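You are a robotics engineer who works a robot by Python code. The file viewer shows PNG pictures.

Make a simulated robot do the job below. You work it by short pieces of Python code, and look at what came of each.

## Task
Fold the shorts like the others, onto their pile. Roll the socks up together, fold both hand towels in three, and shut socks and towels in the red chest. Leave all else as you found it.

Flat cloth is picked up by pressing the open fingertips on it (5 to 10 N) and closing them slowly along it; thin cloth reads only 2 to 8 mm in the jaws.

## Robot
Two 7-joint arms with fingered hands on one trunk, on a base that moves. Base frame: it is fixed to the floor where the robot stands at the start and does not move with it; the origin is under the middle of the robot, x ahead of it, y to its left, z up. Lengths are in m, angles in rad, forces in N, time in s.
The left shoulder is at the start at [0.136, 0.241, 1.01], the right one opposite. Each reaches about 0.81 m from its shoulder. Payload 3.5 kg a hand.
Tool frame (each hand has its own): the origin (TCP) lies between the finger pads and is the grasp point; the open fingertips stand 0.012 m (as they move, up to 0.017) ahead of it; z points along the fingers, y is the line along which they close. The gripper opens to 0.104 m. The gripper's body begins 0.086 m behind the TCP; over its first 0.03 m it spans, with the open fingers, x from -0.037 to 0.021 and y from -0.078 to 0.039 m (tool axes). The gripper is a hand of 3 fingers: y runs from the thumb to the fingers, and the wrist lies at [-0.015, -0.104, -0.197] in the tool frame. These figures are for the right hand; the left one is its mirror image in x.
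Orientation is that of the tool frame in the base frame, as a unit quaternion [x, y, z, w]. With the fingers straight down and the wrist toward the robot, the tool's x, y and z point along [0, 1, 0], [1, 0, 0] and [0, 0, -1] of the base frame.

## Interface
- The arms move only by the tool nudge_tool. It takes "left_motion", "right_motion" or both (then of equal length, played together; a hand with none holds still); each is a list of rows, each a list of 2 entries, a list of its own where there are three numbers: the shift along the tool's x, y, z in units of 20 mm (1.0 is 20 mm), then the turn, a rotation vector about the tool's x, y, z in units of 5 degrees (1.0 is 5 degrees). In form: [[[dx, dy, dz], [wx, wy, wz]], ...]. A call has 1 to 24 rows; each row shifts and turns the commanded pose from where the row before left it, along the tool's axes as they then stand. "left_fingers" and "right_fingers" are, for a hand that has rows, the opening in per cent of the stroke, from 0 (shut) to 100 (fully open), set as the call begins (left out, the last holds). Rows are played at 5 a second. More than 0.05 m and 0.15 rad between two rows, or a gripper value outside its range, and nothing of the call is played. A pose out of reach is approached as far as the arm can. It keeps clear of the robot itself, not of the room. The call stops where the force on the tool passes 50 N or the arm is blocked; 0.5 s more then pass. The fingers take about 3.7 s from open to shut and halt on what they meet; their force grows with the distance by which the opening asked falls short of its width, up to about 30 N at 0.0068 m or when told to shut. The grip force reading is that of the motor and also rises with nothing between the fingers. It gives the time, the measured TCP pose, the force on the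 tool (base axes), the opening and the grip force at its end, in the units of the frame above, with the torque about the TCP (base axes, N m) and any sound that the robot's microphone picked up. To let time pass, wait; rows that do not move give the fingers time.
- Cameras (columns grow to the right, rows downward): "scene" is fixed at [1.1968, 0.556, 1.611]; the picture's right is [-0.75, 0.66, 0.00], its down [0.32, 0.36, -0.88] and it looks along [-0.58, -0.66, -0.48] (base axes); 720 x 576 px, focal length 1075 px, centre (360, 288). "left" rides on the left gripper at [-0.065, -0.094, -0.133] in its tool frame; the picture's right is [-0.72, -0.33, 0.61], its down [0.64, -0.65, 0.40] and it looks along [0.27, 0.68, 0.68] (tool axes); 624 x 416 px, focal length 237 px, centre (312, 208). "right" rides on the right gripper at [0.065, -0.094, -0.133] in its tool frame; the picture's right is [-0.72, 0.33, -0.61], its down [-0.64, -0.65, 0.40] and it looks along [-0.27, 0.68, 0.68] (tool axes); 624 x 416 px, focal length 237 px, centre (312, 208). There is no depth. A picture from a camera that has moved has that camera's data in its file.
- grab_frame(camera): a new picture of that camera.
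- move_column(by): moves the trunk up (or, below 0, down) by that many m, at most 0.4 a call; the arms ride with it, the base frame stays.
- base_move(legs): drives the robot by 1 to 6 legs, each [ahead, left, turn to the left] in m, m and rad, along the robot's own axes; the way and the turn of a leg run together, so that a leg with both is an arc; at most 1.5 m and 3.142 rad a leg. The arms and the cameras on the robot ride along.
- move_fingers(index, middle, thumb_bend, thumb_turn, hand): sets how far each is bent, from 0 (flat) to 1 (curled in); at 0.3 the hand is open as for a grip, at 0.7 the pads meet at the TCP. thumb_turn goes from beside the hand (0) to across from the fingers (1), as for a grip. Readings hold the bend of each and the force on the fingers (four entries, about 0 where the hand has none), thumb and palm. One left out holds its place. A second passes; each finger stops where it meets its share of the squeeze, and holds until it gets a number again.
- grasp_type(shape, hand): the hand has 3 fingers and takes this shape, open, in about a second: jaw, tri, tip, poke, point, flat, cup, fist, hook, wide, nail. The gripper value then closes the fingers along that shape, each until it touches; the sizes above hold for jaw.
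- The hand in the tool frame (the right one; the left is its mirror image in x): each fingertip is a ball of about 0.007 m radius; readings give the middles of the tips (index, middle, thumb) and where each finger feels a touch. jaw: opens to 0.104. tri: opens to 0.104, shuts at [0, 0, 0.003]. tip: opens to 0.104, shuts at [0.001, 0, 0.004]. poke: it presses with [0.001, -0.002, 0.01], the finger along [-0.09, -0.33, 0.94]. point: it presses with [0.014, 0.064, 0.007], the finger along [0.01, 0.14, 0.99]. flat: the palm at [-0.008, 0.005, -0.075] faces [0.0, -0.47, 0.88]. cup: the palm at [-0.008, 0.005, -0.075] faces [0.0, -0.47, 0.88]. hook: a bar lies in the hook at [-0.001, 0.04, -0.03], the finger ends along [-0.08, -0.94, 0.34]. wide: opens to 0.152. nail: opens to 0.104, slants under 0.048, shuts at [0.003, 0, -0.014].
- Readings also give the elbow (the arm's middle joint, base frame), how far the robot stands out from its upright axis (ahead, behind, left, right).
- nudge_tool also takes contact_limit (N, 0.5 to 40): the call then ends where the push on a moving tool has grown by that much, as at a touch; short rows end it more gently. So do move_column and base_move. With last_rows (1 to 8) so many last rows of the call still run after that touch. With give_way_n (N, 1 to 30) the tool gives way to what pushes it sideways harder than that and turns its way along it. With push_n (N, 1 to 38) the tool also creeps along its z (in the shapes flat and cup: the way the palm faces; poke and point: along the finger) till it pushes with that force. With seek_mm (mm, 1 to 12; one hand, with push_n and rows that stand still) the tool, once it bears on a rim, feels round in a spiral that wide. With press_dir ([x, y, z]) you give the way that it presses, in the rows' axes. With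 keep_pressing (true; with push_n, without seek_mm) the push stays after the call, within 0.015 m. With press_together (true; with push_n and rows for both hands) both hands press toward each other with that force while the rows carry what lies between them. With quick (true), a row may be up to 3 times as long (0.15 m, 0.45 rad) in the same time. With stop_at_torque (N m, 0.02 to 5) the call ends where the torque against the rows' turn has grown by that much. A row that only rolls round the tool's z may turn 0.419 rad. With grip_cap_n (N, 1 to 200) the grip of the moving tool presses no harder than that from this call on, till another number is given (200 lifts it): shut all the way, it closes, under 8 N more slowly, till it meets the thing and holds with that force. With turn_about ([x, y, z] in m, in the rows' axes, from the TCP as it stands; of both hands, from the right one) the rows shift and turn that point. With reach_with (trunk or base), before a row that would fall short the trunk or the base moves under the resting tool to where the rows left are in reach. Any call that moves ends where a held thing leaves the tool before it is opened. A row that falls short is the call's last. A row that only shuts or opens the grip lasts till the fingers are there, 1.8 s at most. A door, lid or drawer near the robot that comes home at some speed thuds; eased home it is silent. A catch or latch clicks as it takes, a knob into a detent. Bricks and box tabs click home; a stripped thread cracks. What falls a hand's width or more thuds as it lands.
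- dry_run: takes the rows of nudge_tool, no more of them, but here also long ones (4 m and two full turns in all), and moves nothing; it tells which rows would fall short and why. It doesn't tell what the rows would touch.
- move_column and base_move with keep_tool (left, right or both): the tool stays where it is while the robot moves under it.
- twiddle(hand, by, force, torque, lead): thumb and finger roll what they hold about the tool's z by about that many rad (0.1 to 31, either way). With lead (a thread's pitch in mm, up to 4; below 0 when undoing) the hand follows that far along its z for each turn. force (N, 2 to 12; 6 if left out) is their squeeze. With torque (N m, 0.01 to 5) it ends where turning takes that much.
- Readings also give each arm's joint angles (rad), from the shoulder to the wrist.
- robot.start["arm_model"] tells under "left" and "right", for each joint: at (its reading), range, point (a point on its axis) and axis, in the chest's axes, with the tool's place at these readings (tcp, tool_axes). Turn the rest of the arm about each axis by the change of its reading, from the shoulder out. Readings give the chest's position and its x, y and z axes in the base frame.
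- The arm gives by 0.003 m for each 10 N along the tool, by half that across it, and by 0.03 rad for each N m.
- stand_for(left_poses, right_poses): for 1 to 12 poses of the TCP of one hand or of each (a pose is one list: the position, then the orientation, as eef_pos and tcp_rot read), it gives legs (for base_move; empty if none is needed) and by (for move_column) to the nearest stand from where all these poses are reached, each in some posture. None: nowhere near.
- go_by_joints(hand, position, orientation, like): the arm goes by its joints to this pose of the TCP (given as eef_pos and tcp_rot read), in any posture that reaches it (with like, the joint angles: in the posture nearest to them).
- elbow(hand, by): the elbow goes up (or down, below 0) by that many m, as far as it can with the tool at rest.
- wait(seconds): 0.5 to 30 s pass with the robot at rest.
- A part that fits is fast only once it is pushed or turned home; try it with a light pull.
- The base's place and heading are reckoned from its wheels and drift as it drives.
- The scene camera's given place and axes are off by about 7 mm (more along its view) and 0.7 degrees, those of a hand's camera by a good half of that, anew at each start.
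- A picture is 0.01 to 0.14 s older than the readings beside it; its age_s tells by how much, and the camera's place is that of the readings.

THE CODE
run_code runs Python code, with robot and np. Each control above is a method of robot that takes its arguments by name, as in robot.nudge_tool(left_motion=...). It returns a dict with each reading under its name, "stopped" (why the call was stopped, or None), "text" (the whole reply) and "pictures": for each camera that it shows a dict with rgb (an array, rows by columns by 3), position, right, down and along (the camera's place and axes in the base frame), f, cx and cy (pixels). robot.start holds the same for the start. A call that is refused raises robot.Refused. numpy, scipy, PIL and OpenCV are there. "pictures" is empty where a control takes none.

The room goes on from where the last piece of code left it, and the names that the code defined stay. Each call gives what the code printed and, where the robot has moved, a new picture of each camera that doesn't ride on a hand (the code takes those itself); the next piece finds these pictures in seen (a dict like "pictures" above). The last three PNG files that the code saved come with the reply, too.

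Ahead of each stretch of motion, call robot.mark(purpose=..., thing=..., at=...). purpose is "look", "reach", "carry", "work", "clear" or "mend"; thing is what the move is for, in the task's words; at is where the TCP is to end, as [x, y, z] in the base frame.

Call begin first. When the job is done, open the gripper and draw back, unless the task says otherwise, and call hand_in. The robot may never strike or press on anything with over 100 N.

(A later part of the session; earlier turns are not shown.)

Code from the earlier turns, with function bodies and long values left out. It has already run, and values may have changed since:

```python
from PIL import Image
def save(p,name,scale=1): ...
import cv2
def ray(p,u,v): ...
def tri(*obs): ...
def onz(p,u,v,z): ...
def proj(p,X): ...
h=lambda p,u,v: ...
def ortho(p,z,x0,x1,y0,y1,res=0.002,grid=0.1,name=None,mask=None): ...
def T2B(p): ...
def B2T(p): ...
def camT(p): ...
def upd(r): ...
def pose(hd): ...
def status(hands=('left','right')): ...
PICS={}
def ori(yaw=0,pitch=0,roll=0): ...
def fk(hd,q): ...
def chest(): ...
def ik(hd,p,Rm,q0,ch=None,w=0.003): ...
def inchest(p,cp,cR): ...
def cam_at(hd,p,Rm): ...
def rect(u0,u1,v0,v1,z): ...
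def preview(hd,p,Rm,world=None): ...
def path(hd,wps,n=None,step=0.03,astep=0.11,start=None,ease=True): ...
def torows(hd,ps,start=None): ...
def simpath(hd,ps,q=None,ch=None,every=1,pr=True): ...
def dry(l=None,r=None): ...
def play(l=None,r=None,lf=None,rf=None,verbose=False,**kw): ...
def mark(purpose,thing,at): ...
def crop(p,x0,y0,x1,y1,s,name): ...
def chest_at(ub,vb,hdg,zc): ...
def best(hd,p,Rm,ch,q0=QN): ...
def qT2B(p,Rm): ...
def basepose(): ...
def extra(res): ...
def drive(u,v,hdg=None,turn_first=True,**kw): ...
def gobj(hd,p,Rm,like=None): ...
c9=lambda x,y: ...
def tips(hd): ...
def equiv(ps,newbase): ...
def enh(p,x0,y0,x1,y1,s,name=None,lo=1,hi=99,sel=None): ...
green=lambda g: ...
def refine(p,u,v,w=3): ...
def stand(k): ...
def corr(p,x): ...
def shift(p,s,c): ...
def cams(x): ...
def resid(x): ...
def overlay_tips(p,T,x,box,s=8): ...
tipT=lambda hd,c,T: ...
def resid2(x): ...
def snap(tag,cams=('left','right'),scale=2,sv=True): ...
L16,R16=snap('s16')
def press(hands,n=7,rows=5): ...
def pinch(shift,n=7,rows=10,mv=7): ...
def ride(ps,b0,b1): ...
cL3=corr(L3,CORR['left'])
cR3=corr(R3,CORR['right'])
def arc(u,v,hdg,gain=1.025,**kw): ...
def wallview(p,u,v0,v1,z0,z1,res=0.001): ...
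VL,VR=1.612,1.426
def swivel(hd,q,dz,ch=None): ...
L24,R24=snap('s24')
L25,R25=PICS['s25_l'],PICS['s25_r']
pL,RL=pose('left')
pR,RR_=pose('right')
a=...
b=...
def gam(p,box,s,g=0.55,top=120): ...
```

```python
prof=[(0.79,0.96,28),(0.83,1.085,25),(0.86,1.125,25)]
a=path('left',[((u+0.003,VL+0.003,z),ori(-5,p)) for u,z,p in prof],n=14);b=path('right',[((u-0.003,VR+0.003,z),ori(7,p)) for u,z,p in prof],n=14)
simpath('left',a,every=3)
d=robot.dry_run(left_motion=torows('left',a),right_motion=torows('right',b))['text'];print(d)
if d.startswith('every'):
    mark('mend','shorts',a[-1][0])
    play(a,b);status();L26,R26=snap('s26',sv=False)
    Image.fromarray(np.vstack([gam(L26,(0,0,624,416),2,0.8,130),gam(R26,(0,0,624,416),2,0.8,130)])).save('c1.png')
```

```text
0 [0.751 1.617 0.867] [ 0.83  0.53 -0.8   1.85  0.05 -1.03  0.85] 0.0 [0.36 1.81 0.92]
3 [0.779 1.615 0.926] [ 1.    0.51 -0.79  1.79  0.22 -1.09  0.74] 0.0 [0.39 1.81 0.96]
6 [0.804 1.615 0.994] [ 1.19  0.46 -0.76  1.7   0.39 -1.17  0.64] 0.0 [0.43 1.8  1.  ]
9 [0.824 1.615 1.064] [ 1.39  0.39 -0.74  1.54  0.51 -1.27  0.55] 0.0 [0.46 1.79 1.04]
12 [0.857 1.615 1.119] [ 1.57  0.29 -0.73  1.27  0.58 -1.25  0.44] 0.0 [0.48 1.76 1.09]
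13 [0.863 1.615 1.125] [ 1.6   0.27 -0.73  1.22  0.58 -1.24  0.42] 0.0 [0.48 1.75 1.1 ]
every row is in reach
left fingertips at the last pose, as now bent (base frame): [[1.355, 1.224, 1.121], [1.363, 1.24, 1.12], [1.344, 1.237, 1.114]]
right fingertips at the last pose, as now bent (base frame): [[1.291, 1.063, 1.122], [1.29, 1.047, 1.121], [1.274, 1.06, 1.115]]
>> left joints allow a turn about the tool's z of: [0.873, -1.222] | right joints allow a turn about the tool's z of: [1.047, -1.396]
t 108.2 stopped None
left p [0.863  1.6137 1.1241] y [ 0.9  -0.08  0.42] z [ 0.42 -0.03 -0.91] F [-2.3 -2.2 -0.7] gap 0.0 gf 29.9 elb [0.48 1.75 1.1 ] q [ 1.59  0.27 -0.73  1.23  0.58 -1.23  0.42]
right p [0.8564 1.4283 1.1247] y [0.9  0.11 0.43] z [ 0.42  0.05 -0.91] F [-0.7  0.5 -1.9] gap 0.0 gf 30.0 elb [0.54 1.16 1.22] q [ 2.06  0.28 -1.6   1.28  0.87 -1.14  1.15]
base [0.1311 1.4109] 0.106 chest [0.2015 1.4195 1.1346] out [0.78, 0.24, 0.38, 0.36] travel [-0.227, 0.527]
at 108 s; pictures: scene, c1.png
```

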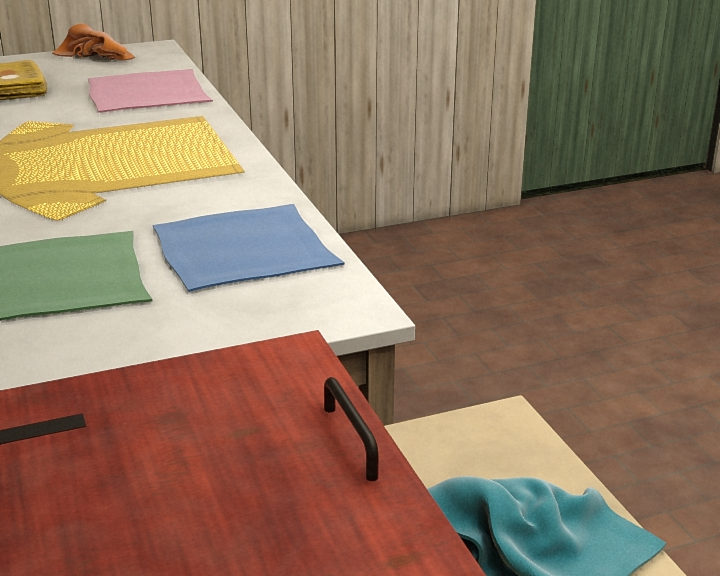

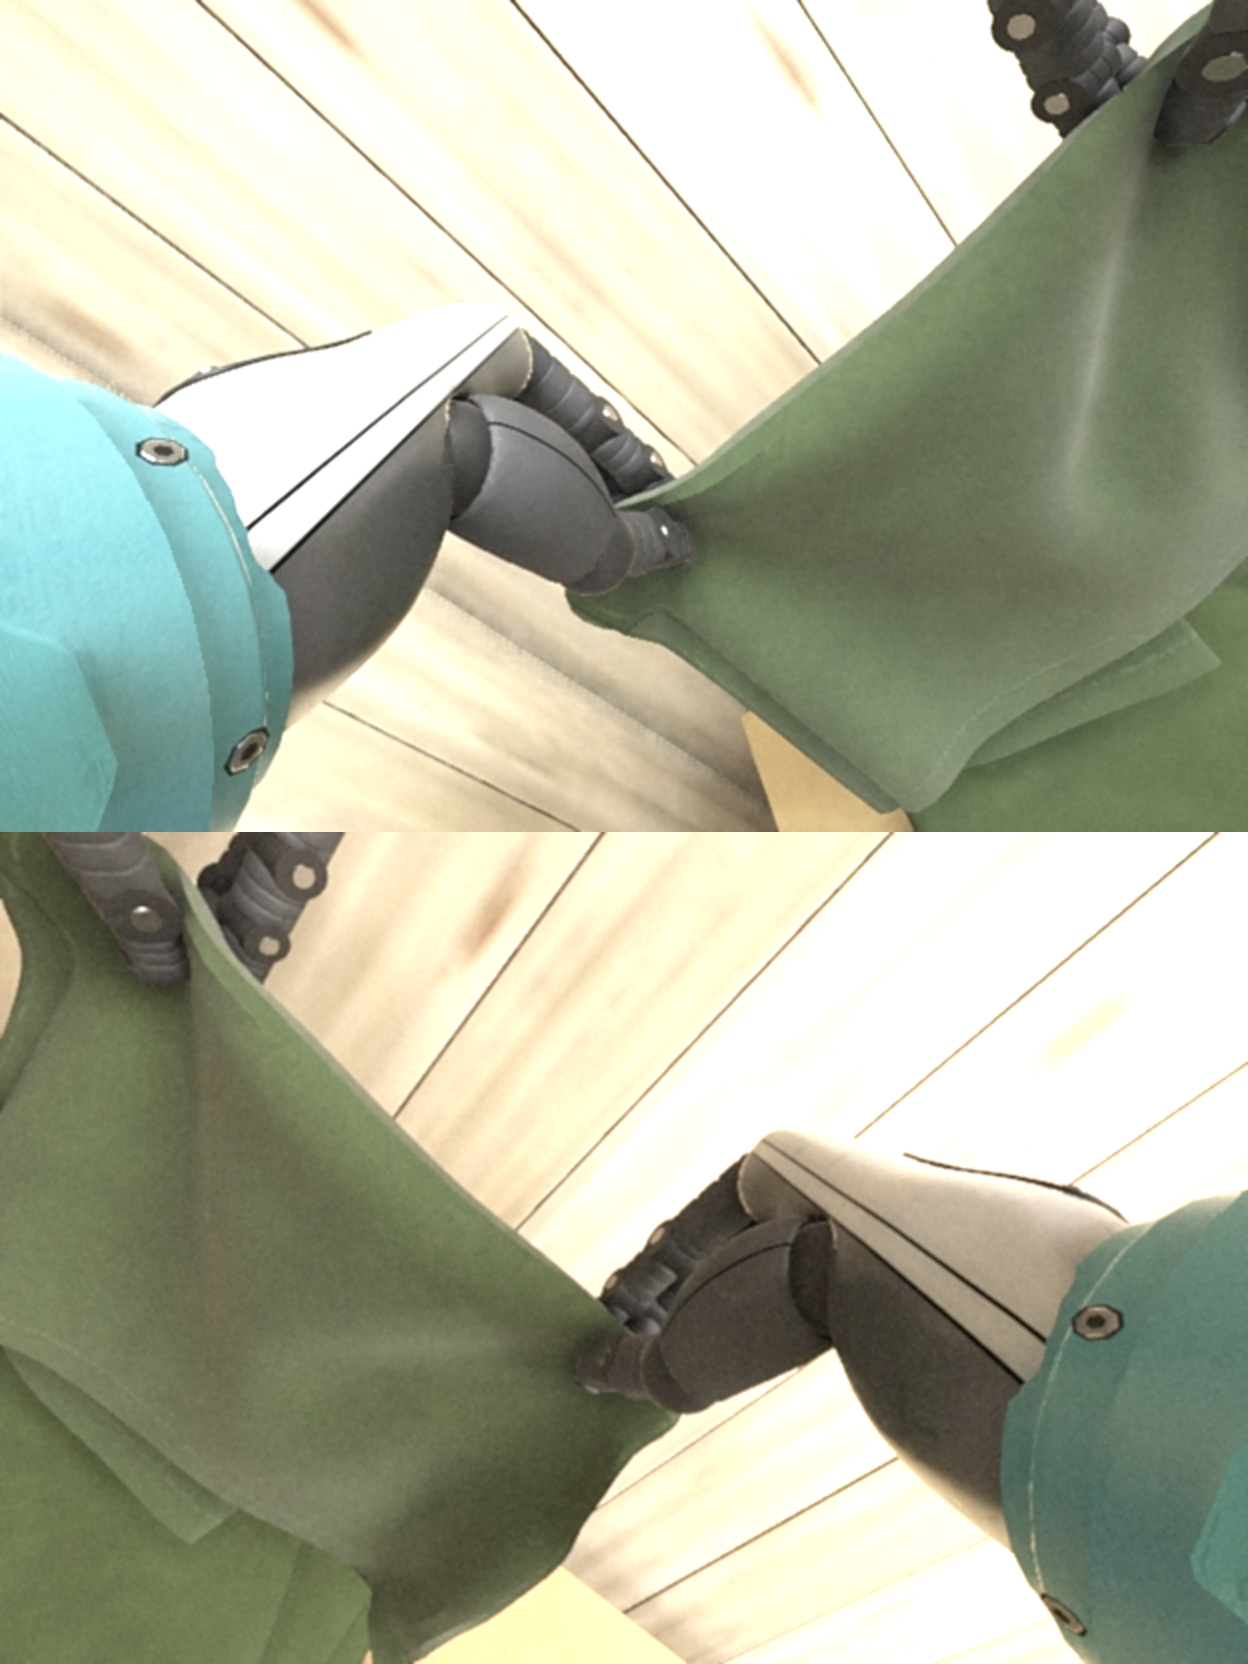

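```python
print('waist corner',tri(h(L26,1221,662),h(R26,190,713)))
def plane_curve(p,pts,ax,val):
    out=[]
    for x,y in pts:
        o,d=ray(p,x/2,y/2);out.append(o+d*(val-o[ax])/d[ax])
    return np.array(out)
def match_curves(pa,ca,pb,cb,n=60):
    """3D points of a curve seen as polylines ca, cb (2x pixels) in two cameras"""
    cb=np.array(cb,float);s=np.r_[0,np.cumsum(np.linalg.norm(np.diff(cb,axis=0),axis=1))];t=np.linspace(0,s[-1],400)
    cbb=np.stack([np.interp(t,s,cb[:,0]),np.interp(t,s,cb[:,1])],1)
    for x,y in ca:
        r=[tri(h(pa,x,y),h(pb,*q)) for q in cbb];i=int(np.argmin([e[1][0] for e in r]));print((x,y),r[i],cbb[i].round())
print('inner hem corner at v=1.65',plane_curve(L26,[(915,811),(885,812)],1,1.65))
print('outer at v=1.385',plane_curve(R26,[(372,760),(415,825),(562,730)],1,1.385))
for u in(0.82,0.85,0.88):
    print(u,plane_curve(L26,[(915,811),(975,748),(1060,690),(1185,618),(1245,560)],0,u).round(3).tolist())
    print(u,plane_curve(R26,[(5,520),(100,585),(170,635),(235,672),(305,708),(372,760)],0,u).round(3).tolist())
Image.fromarray(np.hstack([enh(L26,400,250,624,416,3,sel=green),enh(R26,0,250,300,416,3,sel=green)])).save('c1.png')
```

```text
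waist corner (array([0.8488, 1.4913, 0.8756]), [0.0015, 0.0015])
inner hem corner at v=1.65 [[0.8635 1.65   0.8778]
 [0.8459 1.65   0.9288]]
outer at v=1.385 [[0.9035 1.385  0.8248]
 [0.8222 1.385  0.9577]
 [0.8214 1.385  1.0576]]
0.82 [[0.82, 1.626, 0.973], [0.82, 1.591, 0.986], [0.82, 1.555, 0.987], [0.82, 1.51, 0.983], [0.82, 1.486, 0.991]]
0.82 [[0.82, 1.582, 0.97], [0.82, 1.544, 0.971], [0.82, 1.514, 0.971], [0.82, 1.486, 0.976], [0.82, 1.457, 0.983], [0.82, 1.422, 0.981]]
0.85 [[0.85, 1.643, 0.907], [0.85, 1.598, 0.924], [0.85, 1.552, 0.925], [0.85, 1.494, 0.919], [0.85, 1.463, 0.93]]
0.85 [[0.85, 1.609, 0.911], [0.85, 1.561, 0.913], [0.85, 1.523, 0.913], [0.85, 1.489, 0.918], [0.85, 1.452, 0.927], [0.85, 1.409, 0.925]]
0.88 [[0.88, 1.659, 0.842], [0.88, 1.605, 0.861], [0.88, 1.549, 0.863], [0.88, 1.478, 0.856], [0.88, 1.441, 0.869]]
0.88 [[0.88, 1.636, 0.852], [0.88, 1.578, 0.854], [0.88, 1.532, 0.854], [0.88, 1.491, 0.861], [0.88, 1.447, 0.872], [0.88, 1.396, 0.869]]
at 108 s; pictures: c1.png
```

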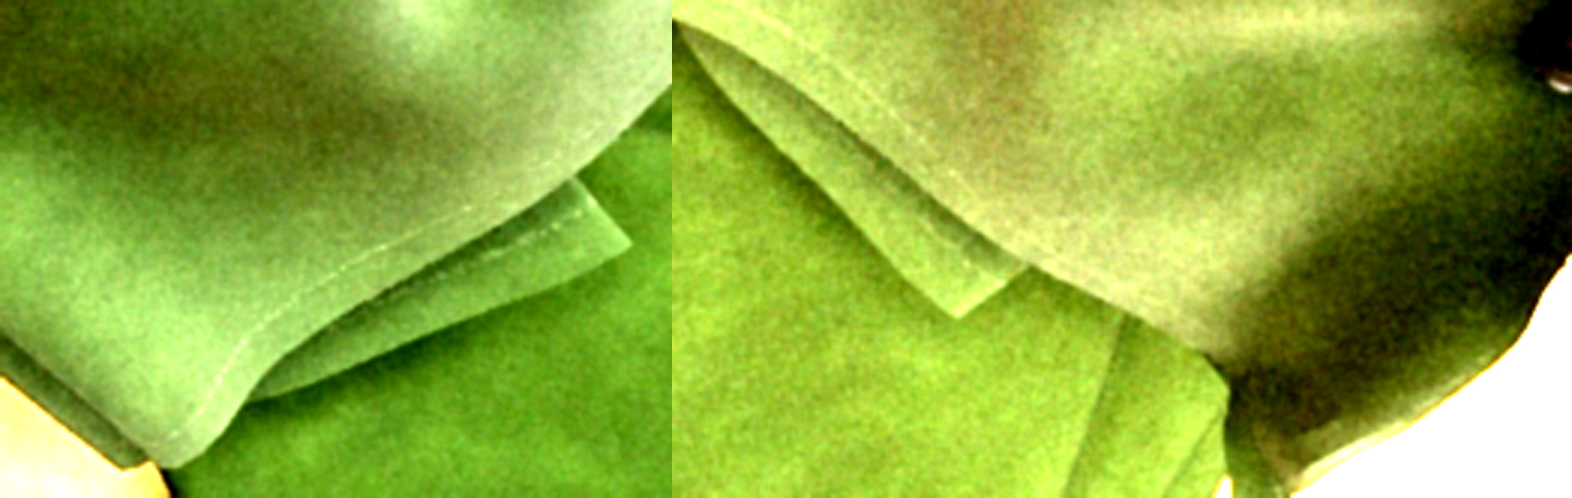

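```python
def both(prof,n,start=(None,None),ease=True,dv=0.003):
    return (path('left',[((u+0.003,VL+dv,z),ori(-5,p)) for u,z,p in prof],n=n,start=start[0],ease=ease),path('right',[((u-0.003,VR+dv,z),ori(7,p)) for u,z,p in prof],n=n,start=start[1],ease=ease))
a1,b1=both([(0.99,1.118,60)],8)
a2,b2=both([(0.985,1.075,58),(0.96,1.05,50),(0.915,1.038,38),(0.87,1.024,28)],11,(a1[-1],b1[-1]),ease=False)
a=a1+[a1[-1]]+a2;b=b1+[b1[-1]]+b2
simpath('left',a,every=3)
d=robot.dry_run(left_motion=torows('left',a),right_motion=torows('right',b))['text'];print(d)
if d.startswith('every'):
    mark('mend','shorts',(0.748,1.615,0.862))
    play(a,b);status();L27,R27=snap('s27',sv=False)
    Image.fromarray(np.vstack([gam(L27,(0,0,624,416),2,0.8,130),gam(R27,(0,0,624,416),2,0.8,130)])).save('c1.png')
```

```text
0 [0.873 1.614 1.124] [ 1.58  0.27 -0.73  1.21  0.55 -1.17  0.43] 0.0 [0.48 1.75 1.1 ]
3 [0.928 1.614 1.121] [ 1.51  0.22 -0.73  1.07  0.37 -0.77  0.47] 0.0 [0.48 1.74 1.08]
6 [0.983 1.615 1.118] [ 1.52  0.06 -0.62  0.66  0.07 -0.25  0.55] 0.0001 [0.49 1.69 1.08]
9 [0.992 1.615 1.099] [ 1.52 -0.01 -0.49  0.5  -0.06 -0.1   0.53] 0.0 [0.49 1.67 1.08]
12 [0.974 1.615 1.057] [ 1.4   0.07 -0.59  0.74  0.07 -0.29  0.5 ] 0.0 [0.48 1.7  1.05]
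15 [0.935 1.615 1.042] [ 1.34  0.18 -0.65  1.04  0.25 -0.65  0.44] 0.0 [0.47 1.73 1.03]
18 [0.89  1.615 1.029] [ 1.32  0.25 -0.66  1.25  0.36 -0.96  0.43] 0.0 [0.47 1.75 1.02]
19 [0.873 1.615 1.024] [ 1.32  0.27 -0.66  1.31  0.39 -1.06  0.43] 0.0 [0.46 1.75 1.02]
every row is in reach
left fingertips at the last pose, as now bent (base frame): [[1.365, 1.222, 1.021], [1.373, 1.238, 1.021], [1.354, 1.234, 1.014]]
right fingertips at the last pose, as now bent (base frame): [[1.301, 1.061, 1.022], [1.3, 1.044, 1.021], [1.285, 1.057, 1.014]]
>> left joints allow a turn about the tool's z of: [1.222, -1.396] | right joints allow a turn about the tool's z of: [1.222, -0.698]
t 115.9 stopped None
left p [0.8733 1.6152 1.0235] y [ 0.88 -0.07  0.47] z [ 0.47 -0.04 -0.88] F [-1.9 -2.9 -0.8] gap 0.0 gf 30.4 elb [0.46 1.76 1.03] q [ 1.36  0.31 -0.75  1.31  0.44 -1.04  0.5 ]
right p [0.8672 1.4298 1.0239] y [0.88 0.1  0.47] z [ 0.46  0.06 -0.88] F [-0.4  0.4 -1.6] gap 0.0 gf 30.1 elb [0.55 1.15 1.16] q [ 1.87  0.31 -1.67  1.36  0.6  -1.06  1.37]
base [0.1311 1.4109] 0.106 chest [0.202  1.4195 1.1334] out [0.79, 0.24, 0.39, 0.37] travel [-0.227, 0.527]
at 116 s; pictures: scene, c1.png
```

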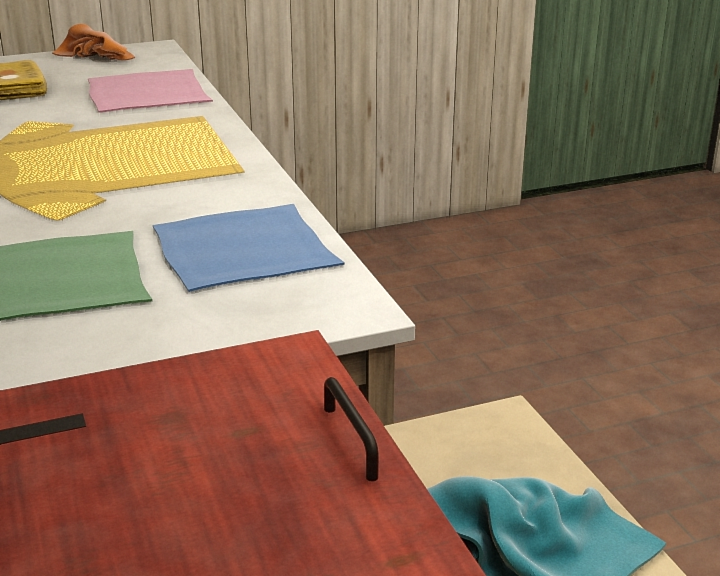

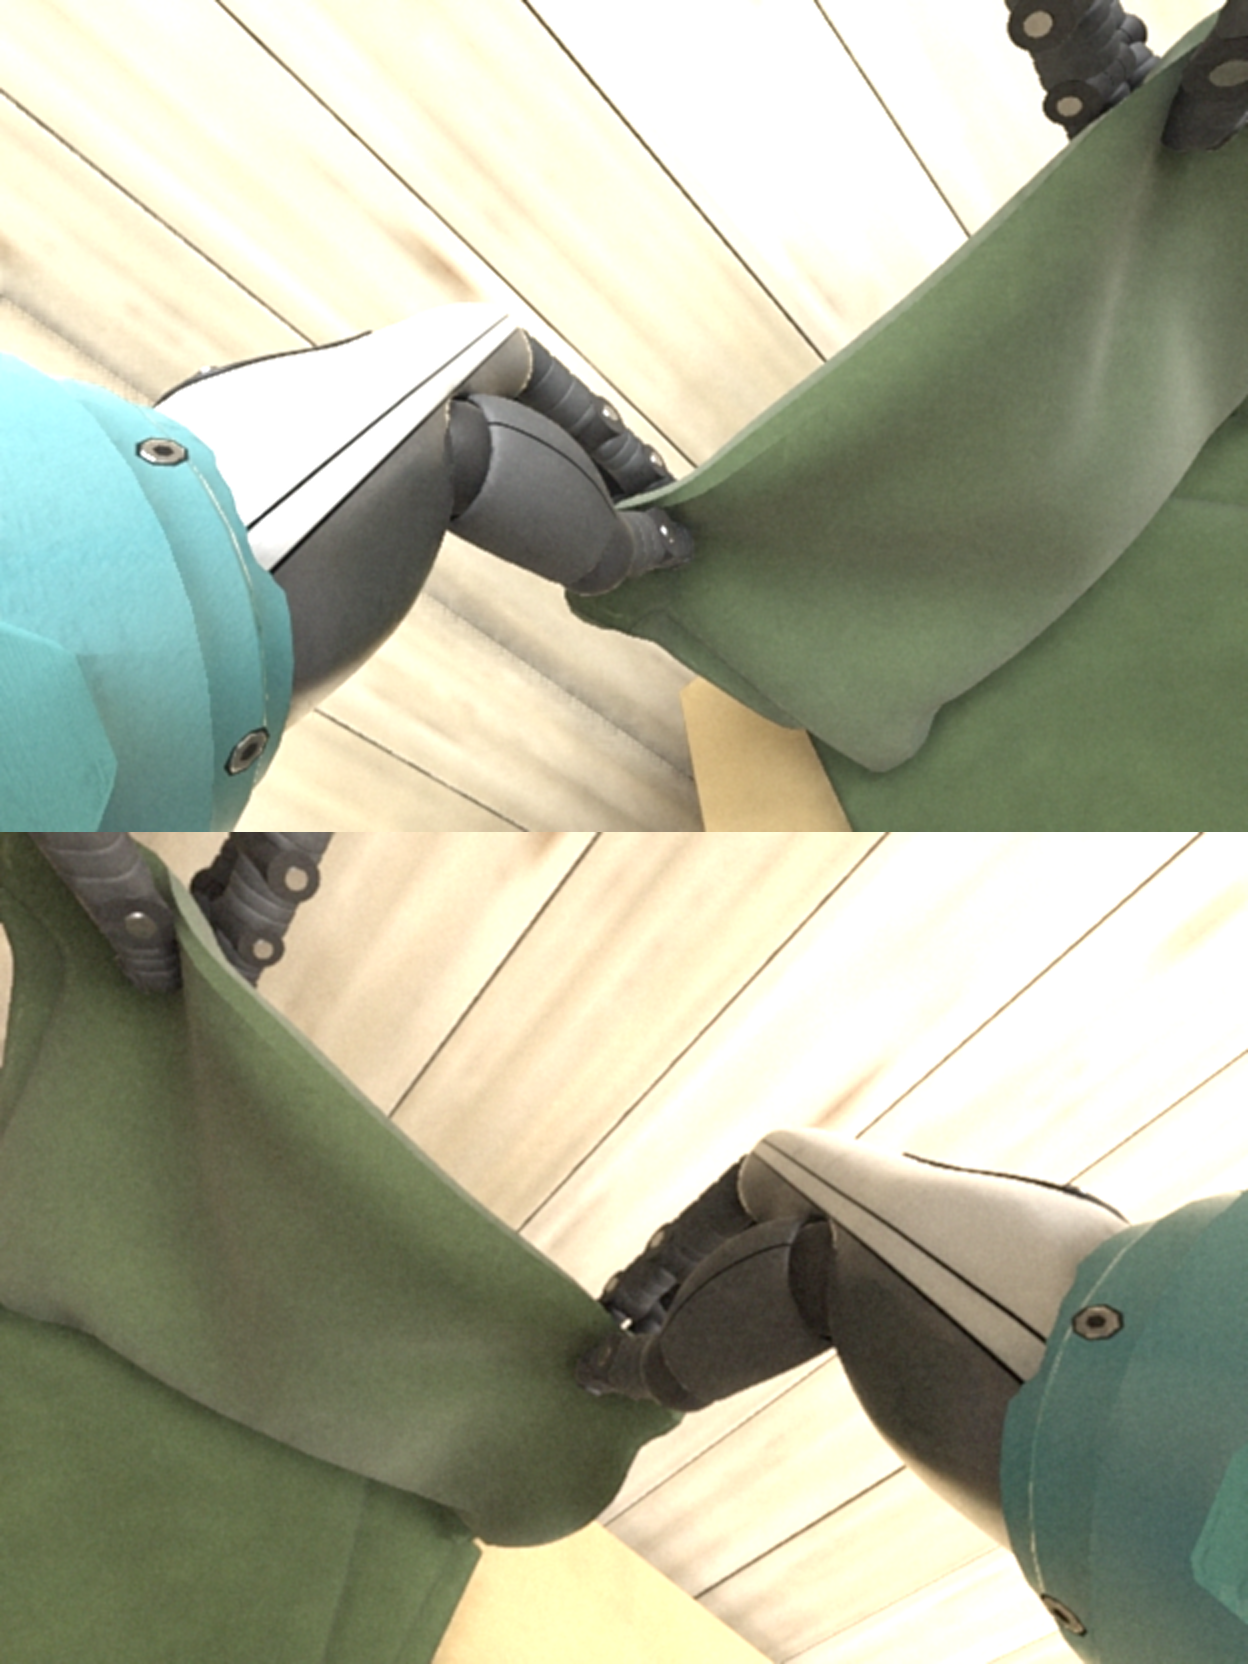

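```python
print(onz(L27,1060/2,615/2,0.84),onz(R27,250/2,590/2,0.84))
a,b=both([(0.825,0.975,28),(0.785,0.92,28),(0.752,0.863,29)],10)
play(a,b);status();L28,R28=snap('s28',sv=False)
Image.fromarray(np.vstack([gam(L28,(0,0,624,416),2,0.8,130),gam(R28,(0,0,624,416),2,0.8,130)])).save('c1.png')
```

```text
[0.886  1.5273 0.84  ] [0.8911 1.5163 0.84  ]
>> left joints allow a turn about the tool's z of: [0.873, -3.142] | right joints allow a turn about the tool's z of: [1.92, -6.283]
t 118.8 stopped None
left p [0.7542 1.6153 0.866 ] y [ 0.87 -0.08  0.48] z [ 0.48 -0.04 -0.87] F [-1.9 -3.6  3.3] gap 0.0 gf 30.5 elb [0.36 1.82 0.92] q [ 0.82  0.54 -0.78  1.83  0.09 -0.96  0.78]
right p [0.7483 1.4284 0.8634] y [0.87 0.1  0.48] z [ 0.48  0.06 -0.88] F [-0.1 -0.1 -0.5] gap 0.0 gf 29.8 elb [0.54 1.13 1.08] q [ 1.61  0.38 -1.87  1.8   0.15 -1.35  1.81]
base [0.1311 1.4109] 0.104 chest [0.2015 1.4193 1.1337] out [0.67, 0.24, 0.45, 0.39] travel [-0.227, 0.527]
at 119 s; pictures: scene, c1.png
```

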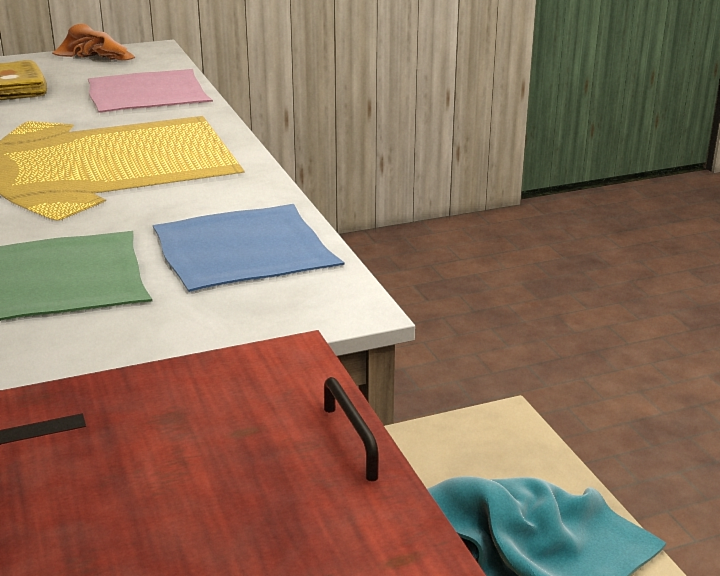

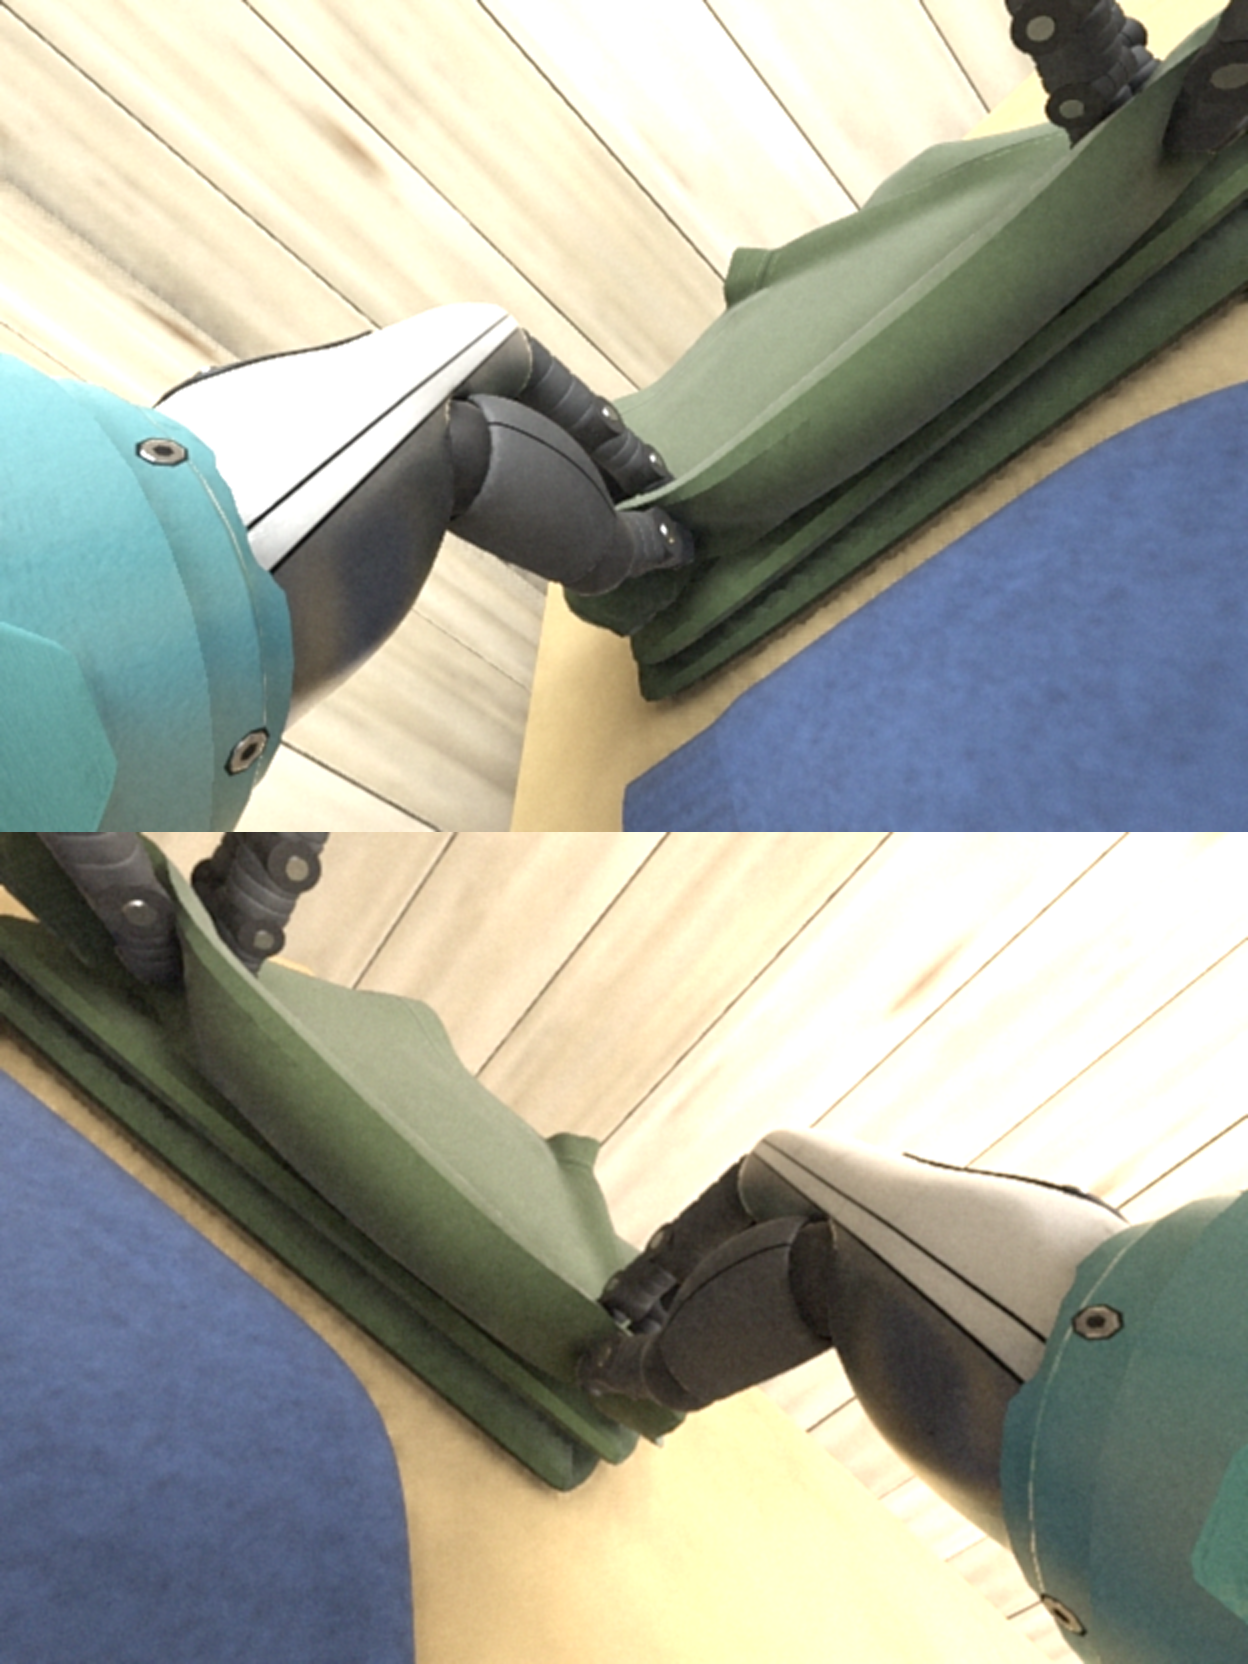

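```python
print('tab',tri(h(L28,737,249),h(R28,600,307)))
pL,RL=pose('left');pR,RR_=pose('right')
a=[(pL,RL)]*3+path('left',[(pL+[0.0,-0.002,0.04],ori(-4,18)),((0.76,1.59,0.98),ori(-8,2)),((0.74,1.54,1.05),ori(-10,-5))],n=13)
b=[(pR,RR_)]*3+path('right',[(pR+[0.0,0,0.04],ori(6,18)),((0.73,1.38,0.98),ori(14,2)),((0.70,1.28,1.05),ori(25,-5))],n=13)
simpath('left',a,every=3);simpath('right',b,every=5)
d=robot.dry_run(left_motion=torows('left',a),right_motion=torows('right',b))['text'];print(d)
if d.startswith('every'):
    mark('clear','shorts',a[-1][0])
    play(a,b,lf=45,rf=45);status();L29,R29=snap('s29')
    a=ortho(L29,0.845,0.45,1.1,1.2,1.85,0.001,grid=0.05);b=ortho(R29,0.845,0.45,1.1,1.2,1.85,0.001,grid=0.05)
    Image.fromarray(np.hstack([a,b])).save('o.png')
```

```text
tab (array([0.9655, 1.4898, 0.8779]), [0.002, 0.002])
0 [0.754 1.615 0.866] [ 0.82  0.54 -0.79  1.83  0.09 -0.96  0.78] 0.0 [0.36 1.82 0.92]
3 [0.754 1.615 0.871] [ 0.85  0.54 -0.79  1.83  0.13 -1.    0.77] 0.0 [0.36 1.82 0.93]
6 [0.754 1.612 0.913] [ 1.05  0.49 -0.78  1.78  0.4  -1.29  0.66] 0.0 [0.4  1.81 0.96]
9 [0.76  1.595 0.97 ] [ 1.3   0.36 -0.76  1.58  0.64 -1.53  0.53] 0.0 [0.45 1.78 1.02]
12 [0.754 1.567 1.019] [ 1.47  0.24 -0.76  1.43  0.73 -1.69  0.5 ] 0.0 [0.48 1.74 1.06]
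15 [0.74 1.54 1.05] [ 1.56  0.16 -0.76  1.36  0.77 -1.79  0.52] 0.0 [0.49 1.72 1.09]
0 [0.748 1.428 0.863] [ 1.61  0.38 -1.87  1.8   0.15 -1.35  1.81] 0.0 [0.54 1.13 1.08]
5 [0.748 1.428 0.903] [ 1.72  0.39 -1.76  1.77  0.5  -1.32  1.63] 0.0 [0.54 1.13 1.11]
10 [0.724 1.362 0.998] [ 1.93  0.61 -1.58  1.79  1.16 -1.28  1.06] 0.0 [0.52 1.06 1.17]
15 [0.7  1.28 1.05] [ 2.01  0.84 -1.48  1.81  1.46 -1.35  0.67] 0.0 [0.48 1.   1.19]
every row is in reach
left fingertips at the last pose, as now bent (base frame): [[1.212, 1.197, 1.044], [1.22, 1.212, 1.044], [1.202, 1.211, 1.045]]
right fingertips at the last pose, as now bent (base frame): [[1.09, 0.977, 1.046], [1.093, 0.959, 1.044], [1.074, 0.968, 1.048]]
>> left joints allow a turn about the tool's z of: [1.222, -1.396] | right joints allow a turn about the tool's z of: [2.443, -1.92]
t 123.4 stopped None
left p [0.7405 1.5411 1.0481] y [ 0.98 -0.17 -0.09] z [-0.09  0.01 -1.  ] F [0.3 0.2 0.6] gap 0.0479 gf 0.0 elb [0.49 1.73 1.1 ] q [ 1.6   0.21 -0.85  1.36  0.86 -1.74  0.57]
right p [0.7003 1.2802 1.0507] y [ 0.9   0.42 -0.09] z [-0.08 -0.04 -1.  ] F [ 0.1  0.6 -0.1] gap 0.0476 gf 0.1 elb [0.48 1.   1.19] q [ 2.04  0.84 -1.51  1.81  1.47 -1.34  0.67]
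base [0.1311 1.4109] 0.106 chest [0.2018 1.4195 1.1336] out [0.69, 0.24, 0.36, 0.51] travel [-0.227, 0.527]
at 123 s; pictures: scene, s29_l.png, s29_r.png, o.png
```

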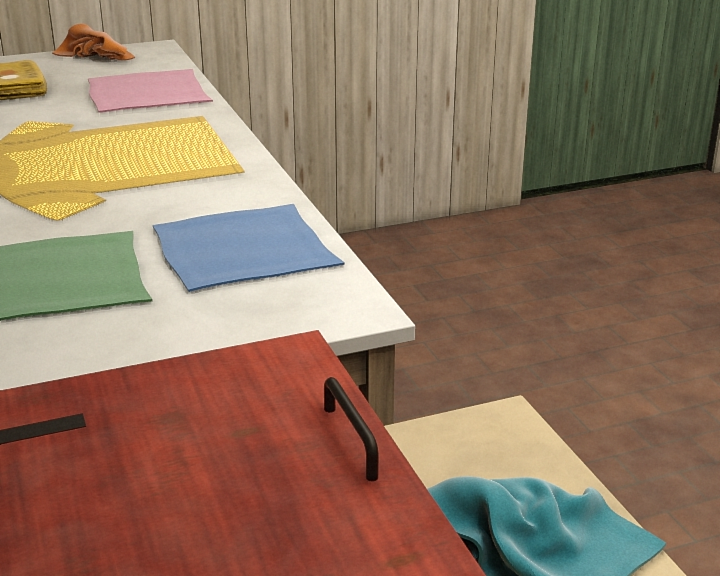

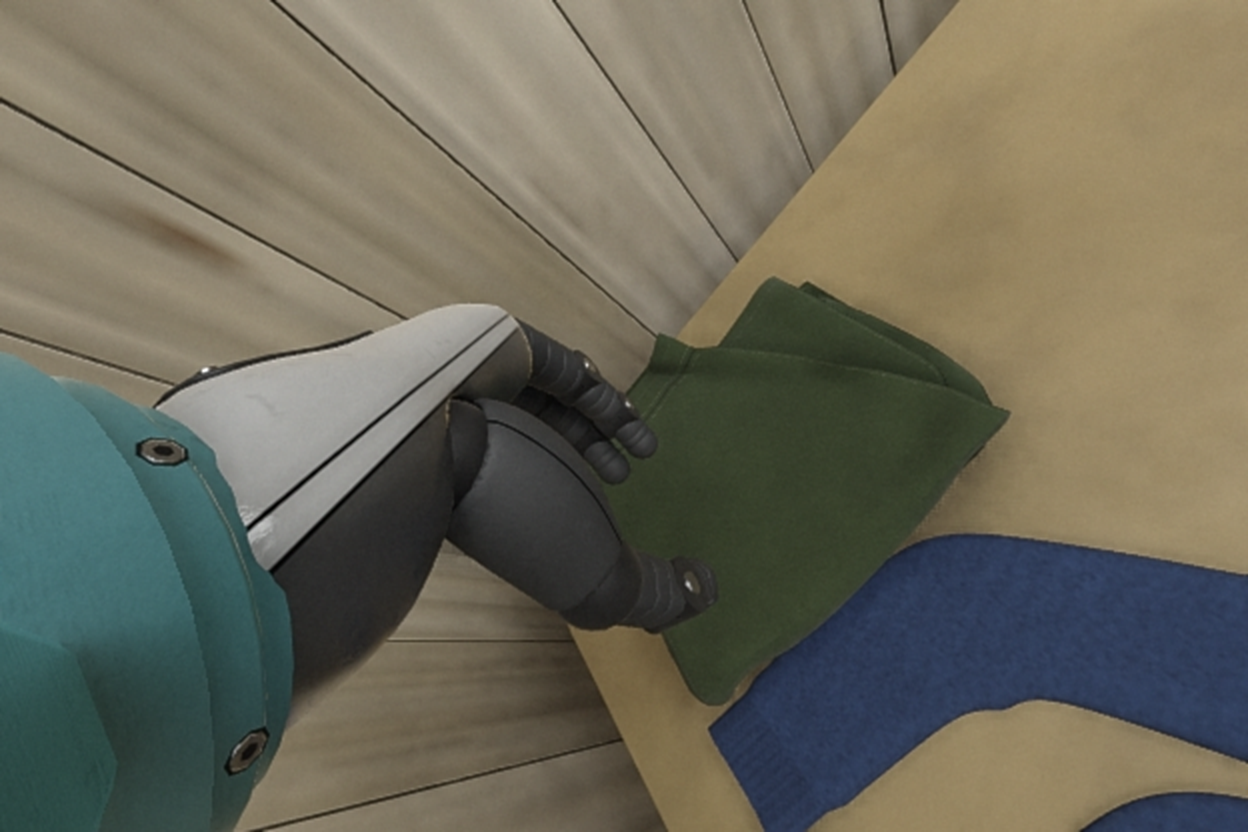

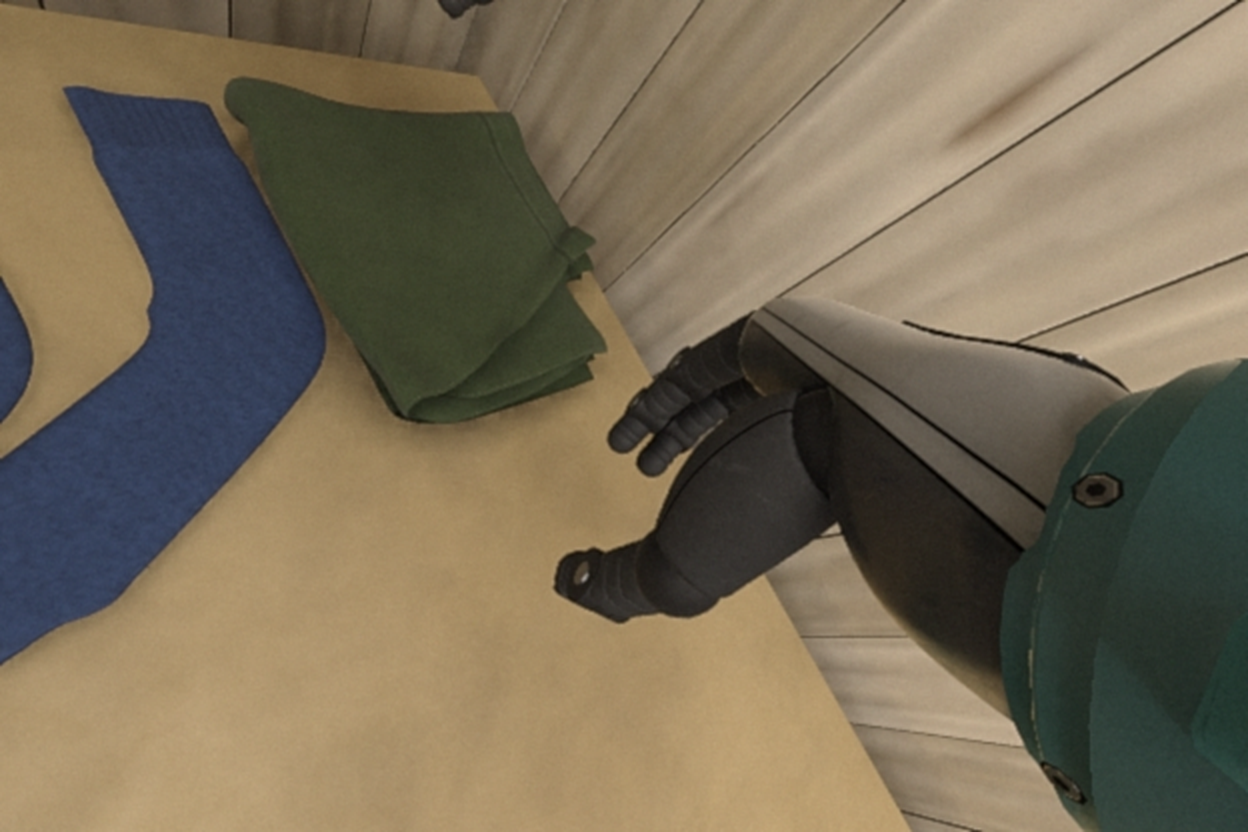

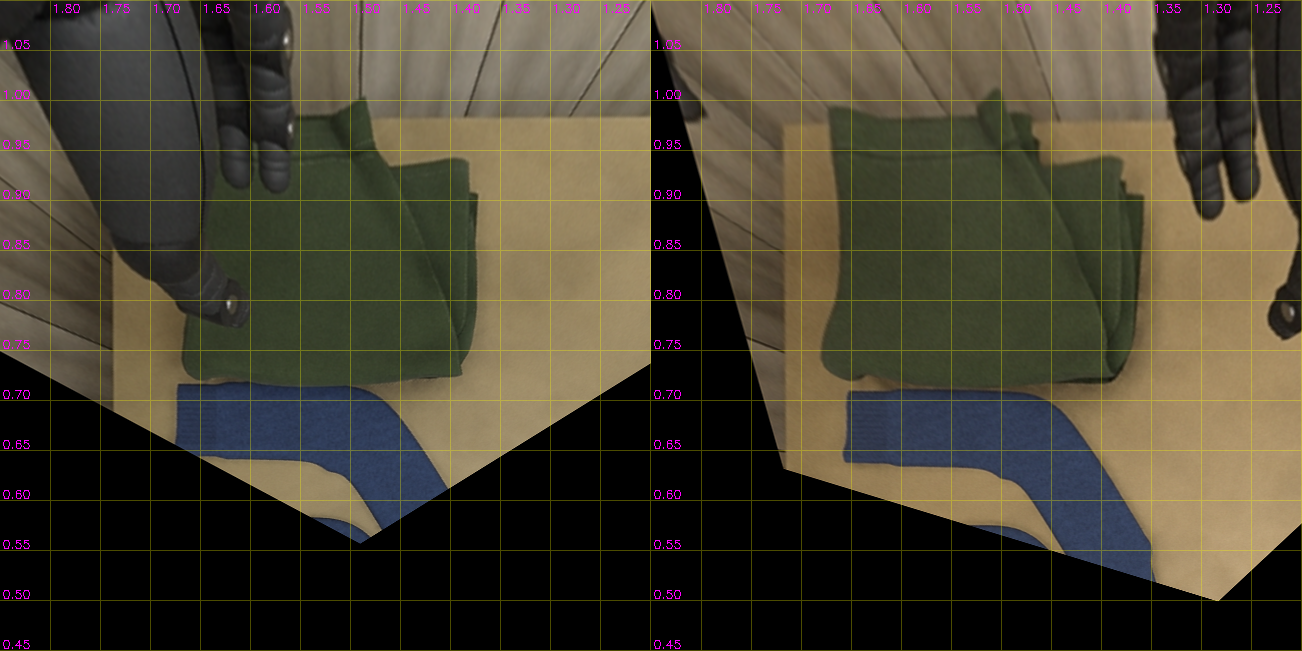

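```python
box=(0.28,0.80,1.28,1.80)
ims=[ortho(p,0.803,*box,0.001,grid=0.05) for p in(cR3,cL3,R29,L29)]
Image.fromarray(np.vstack([np.hstack(ims[:2]),np.hstack(ims[2:])])).save('o.png')
```

```text
at 123 s; pictures: o.png
```

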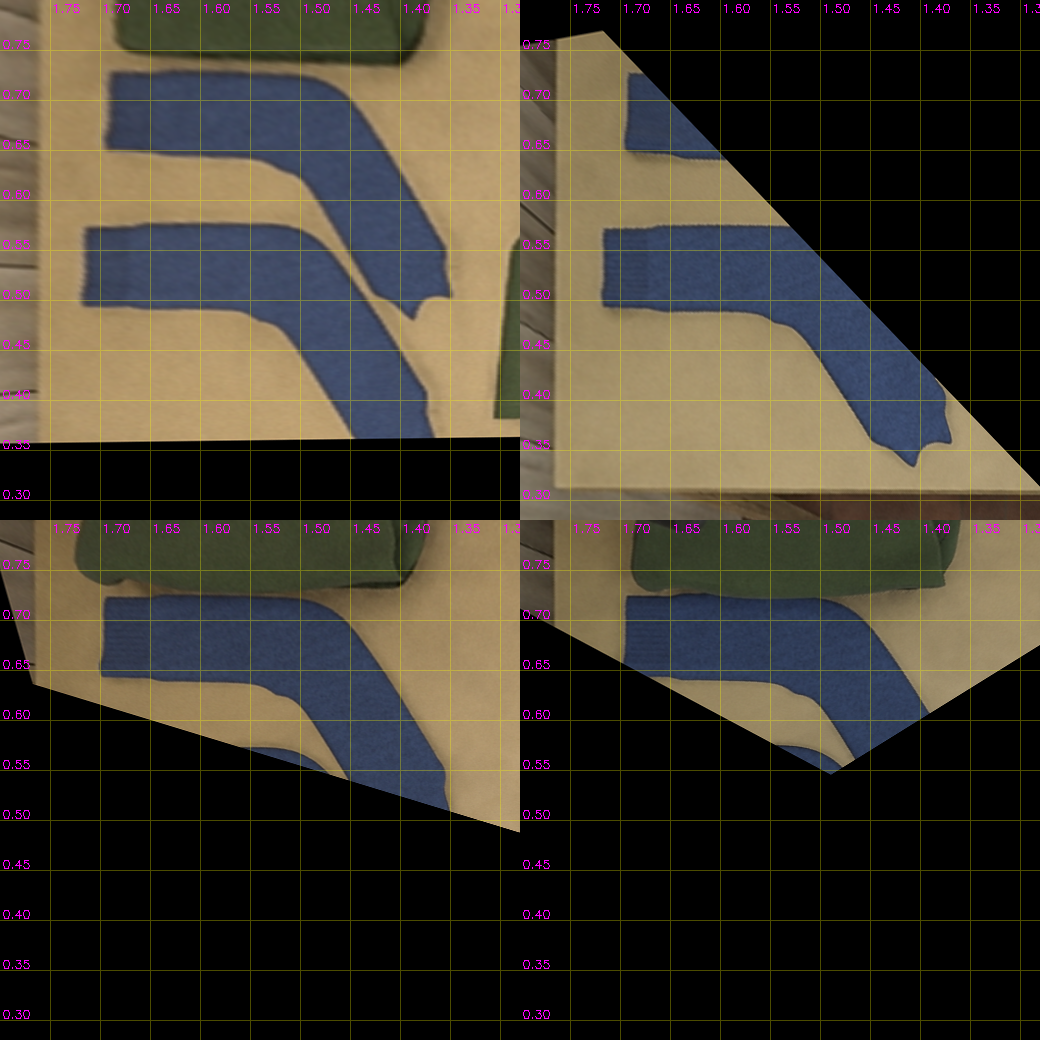

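```python
mark('reach','socks',(0.675,1.665,0.815))
arc(0.09,1.27,8);status()
a=path('left',[((0.665,1.58,0.96),ori(-40)),((0.668,1.66,0.885),ori(-62))],n=12)
b=path('right',[((0.57,1.33,0.96),ori(32)),((0.523,1.394,0.885),ori(34))],n=12)
simpath('left',a,every=4);simpath('right',b,every=4)
d=robot.dry_run(left_motion=torows('left',a),right_motion=torows('right',b))['text'];print(d)
```

```text
legs [[-0.05951247623981617, -0.1382084078107903, 0.033541806768657735]]
t 125.1 stopped None
left p [0.6949 1.4179 1.0482] y [ 0.99 -0.14 -0.09] z [-0.09  0.01 -1.  ] F [ 0.3 -0.1  1. ] gap 0.0479 gf 0.0 elb [0.44 1.6  1.1 ] q [ 1.6   0.2  -0.85  1.36  0.86 -1.74  0.57]
right p [0.6627 1.1566 1.0507] y [ 0.89  0.45 -0.09] z [-0.07 -0.04 -1.  ] F [-0.2 -0.2  0.2] gap 0.0476 gf 0.0 elb [0.45 0.87 1.19] q [ 2.04  0.84 -1.51  1.81  1.47 -1.34  0.67]
base [0.0914 1.2695] 0.137 chest [0.1599 1.2796 1.1336] out [0.69, 0.24, 0.36, 0.51] travel [-0.228, 0.526]
0 [0.692 1.429 1.044] [ 1.58  0.24 -0.84  1.4   0.88 -1.73  0.53] 0.0 [0.43 1.61 1.09]
4 [0.67  1.525 0.996] [ 1.37  0.54 -0.71  1.55  1.1  -1.56  0.08] 0.0 [0.38 1.69 1.05]
8 [0.665 1.616 0.931] [ 1.25  0.66 -0.61  1.29  1.36 -1.48 -0.63] 0.0 [0.35 1.72 1.03]
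11 [0.668 1.66  0.885] [ 1.29  0.61 -0.62  0.94  1.44 -1.54 -1.11] 0.0 [0.36 1.71 1.03]
0 [0.657 1.168 1.048] [ 2.04  0.82 -1.52  1.83  1.45 -1.33  0.71] 0.0 [0.46 0.87 1.19]
4 [0.606 1.269 1.003] [ 1.97  0.61 -1.56  1.99  1.25 -1.3   1.06] 0.0 [0.49 0.93 1.18]
8 [0.553 1.356 0.936] [ 1.85  0.34 -1.65  2.03  0.99 -1.31  1.35] 0.0 [0.51 1.01 1.15]
11 [0.523 1.394 0.885] [ 1.76  0.2  -1.72  1.98  0.85 -1.32  1.47] 0.0 [0.52 1.06 1.12]
every row is in reach
left fingertips at the last pose, as now bent (base frame): [[1.185, 1.308, 0.881], [1.202, 1.312, 0.881], [1.182, 1.372, 0.882]]
right fingertips at the last pose, as now bent (base frame): [[0.989, 1.151, 0.881], [0.993, 1.135, 0.881], [0.929, 1.13, 0.882]]
at 125 s; pictures: scene
```

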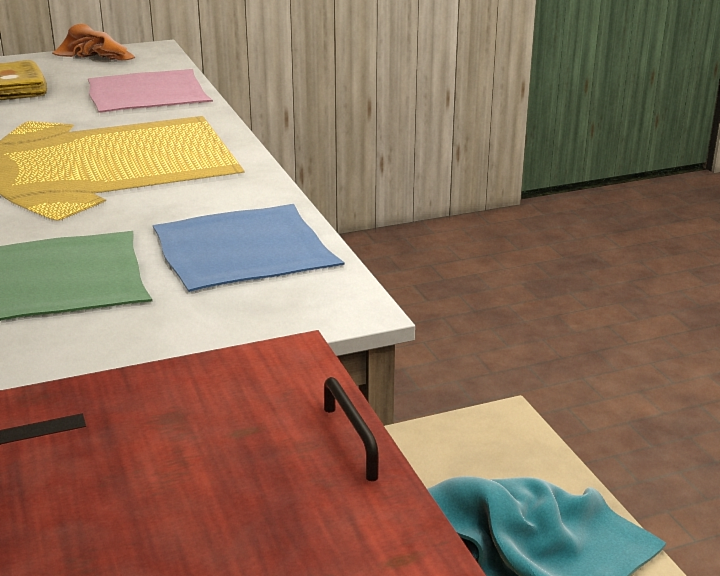

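```python
play(a,b,lf=36,rf=36);status();L30,R30=snap('s30')
print(tips('left'),tips('right'))
box=(0.28,0.80,1.28,1.80)
Image.fromarray(np.hstack([ortho(p,0.803,*box,0.0008,grid=0.05) for p in(L30,R30)])).save('o.png')
```

```text
>> left joints allow a turn about the tool's z of: [0.349, -3.316] | right joints allow a turn about the tool's z of: [2.094, -2.967]
t 127.8 stopped None
left p [0.6682 1.6598 0.8843] y [ 0.47 -0.88  0.01] z [ 0. -0. -1.] F [-0.3 -0.2  0.2] gap 0.036 gf 0.0 elb [0.36 1.71 1.03] q [ 1.29  0.61 -0.62  0.93  1.45 -1.53 -1.12]
right p [0.5231 1.3937 0.8846] y [ 0.83  0.56 -0.  ] z [ 0.   -0.01 -1.  ] F [-0.2  0.2  0.5] gap 0.0391 gf 0.1 elb [0.51 1.06 1.12] q [ 1.75  0.19 -1.72  1.98  0.85 -1.33  1.47]
base [0.0913 1.269 ] 0.137 chest [0.1596 1.2795 1.1338] out [0.67, 0.24, 0.48, 0.33] travel [-0.228, 0.526]
[[0.6744 1.6339 0.8806]
 [0.6896 1.6424 0.8807]
 [0.6552 1.684  0.8816]] [[0.5407 1.412  0.8807]
 [0.5512 1.3987 0.8806]
 [0.5004 1.3787 0.8814]]
at 128 s; pictures: scene, s30_l.png, s30_r.png, o.png
```

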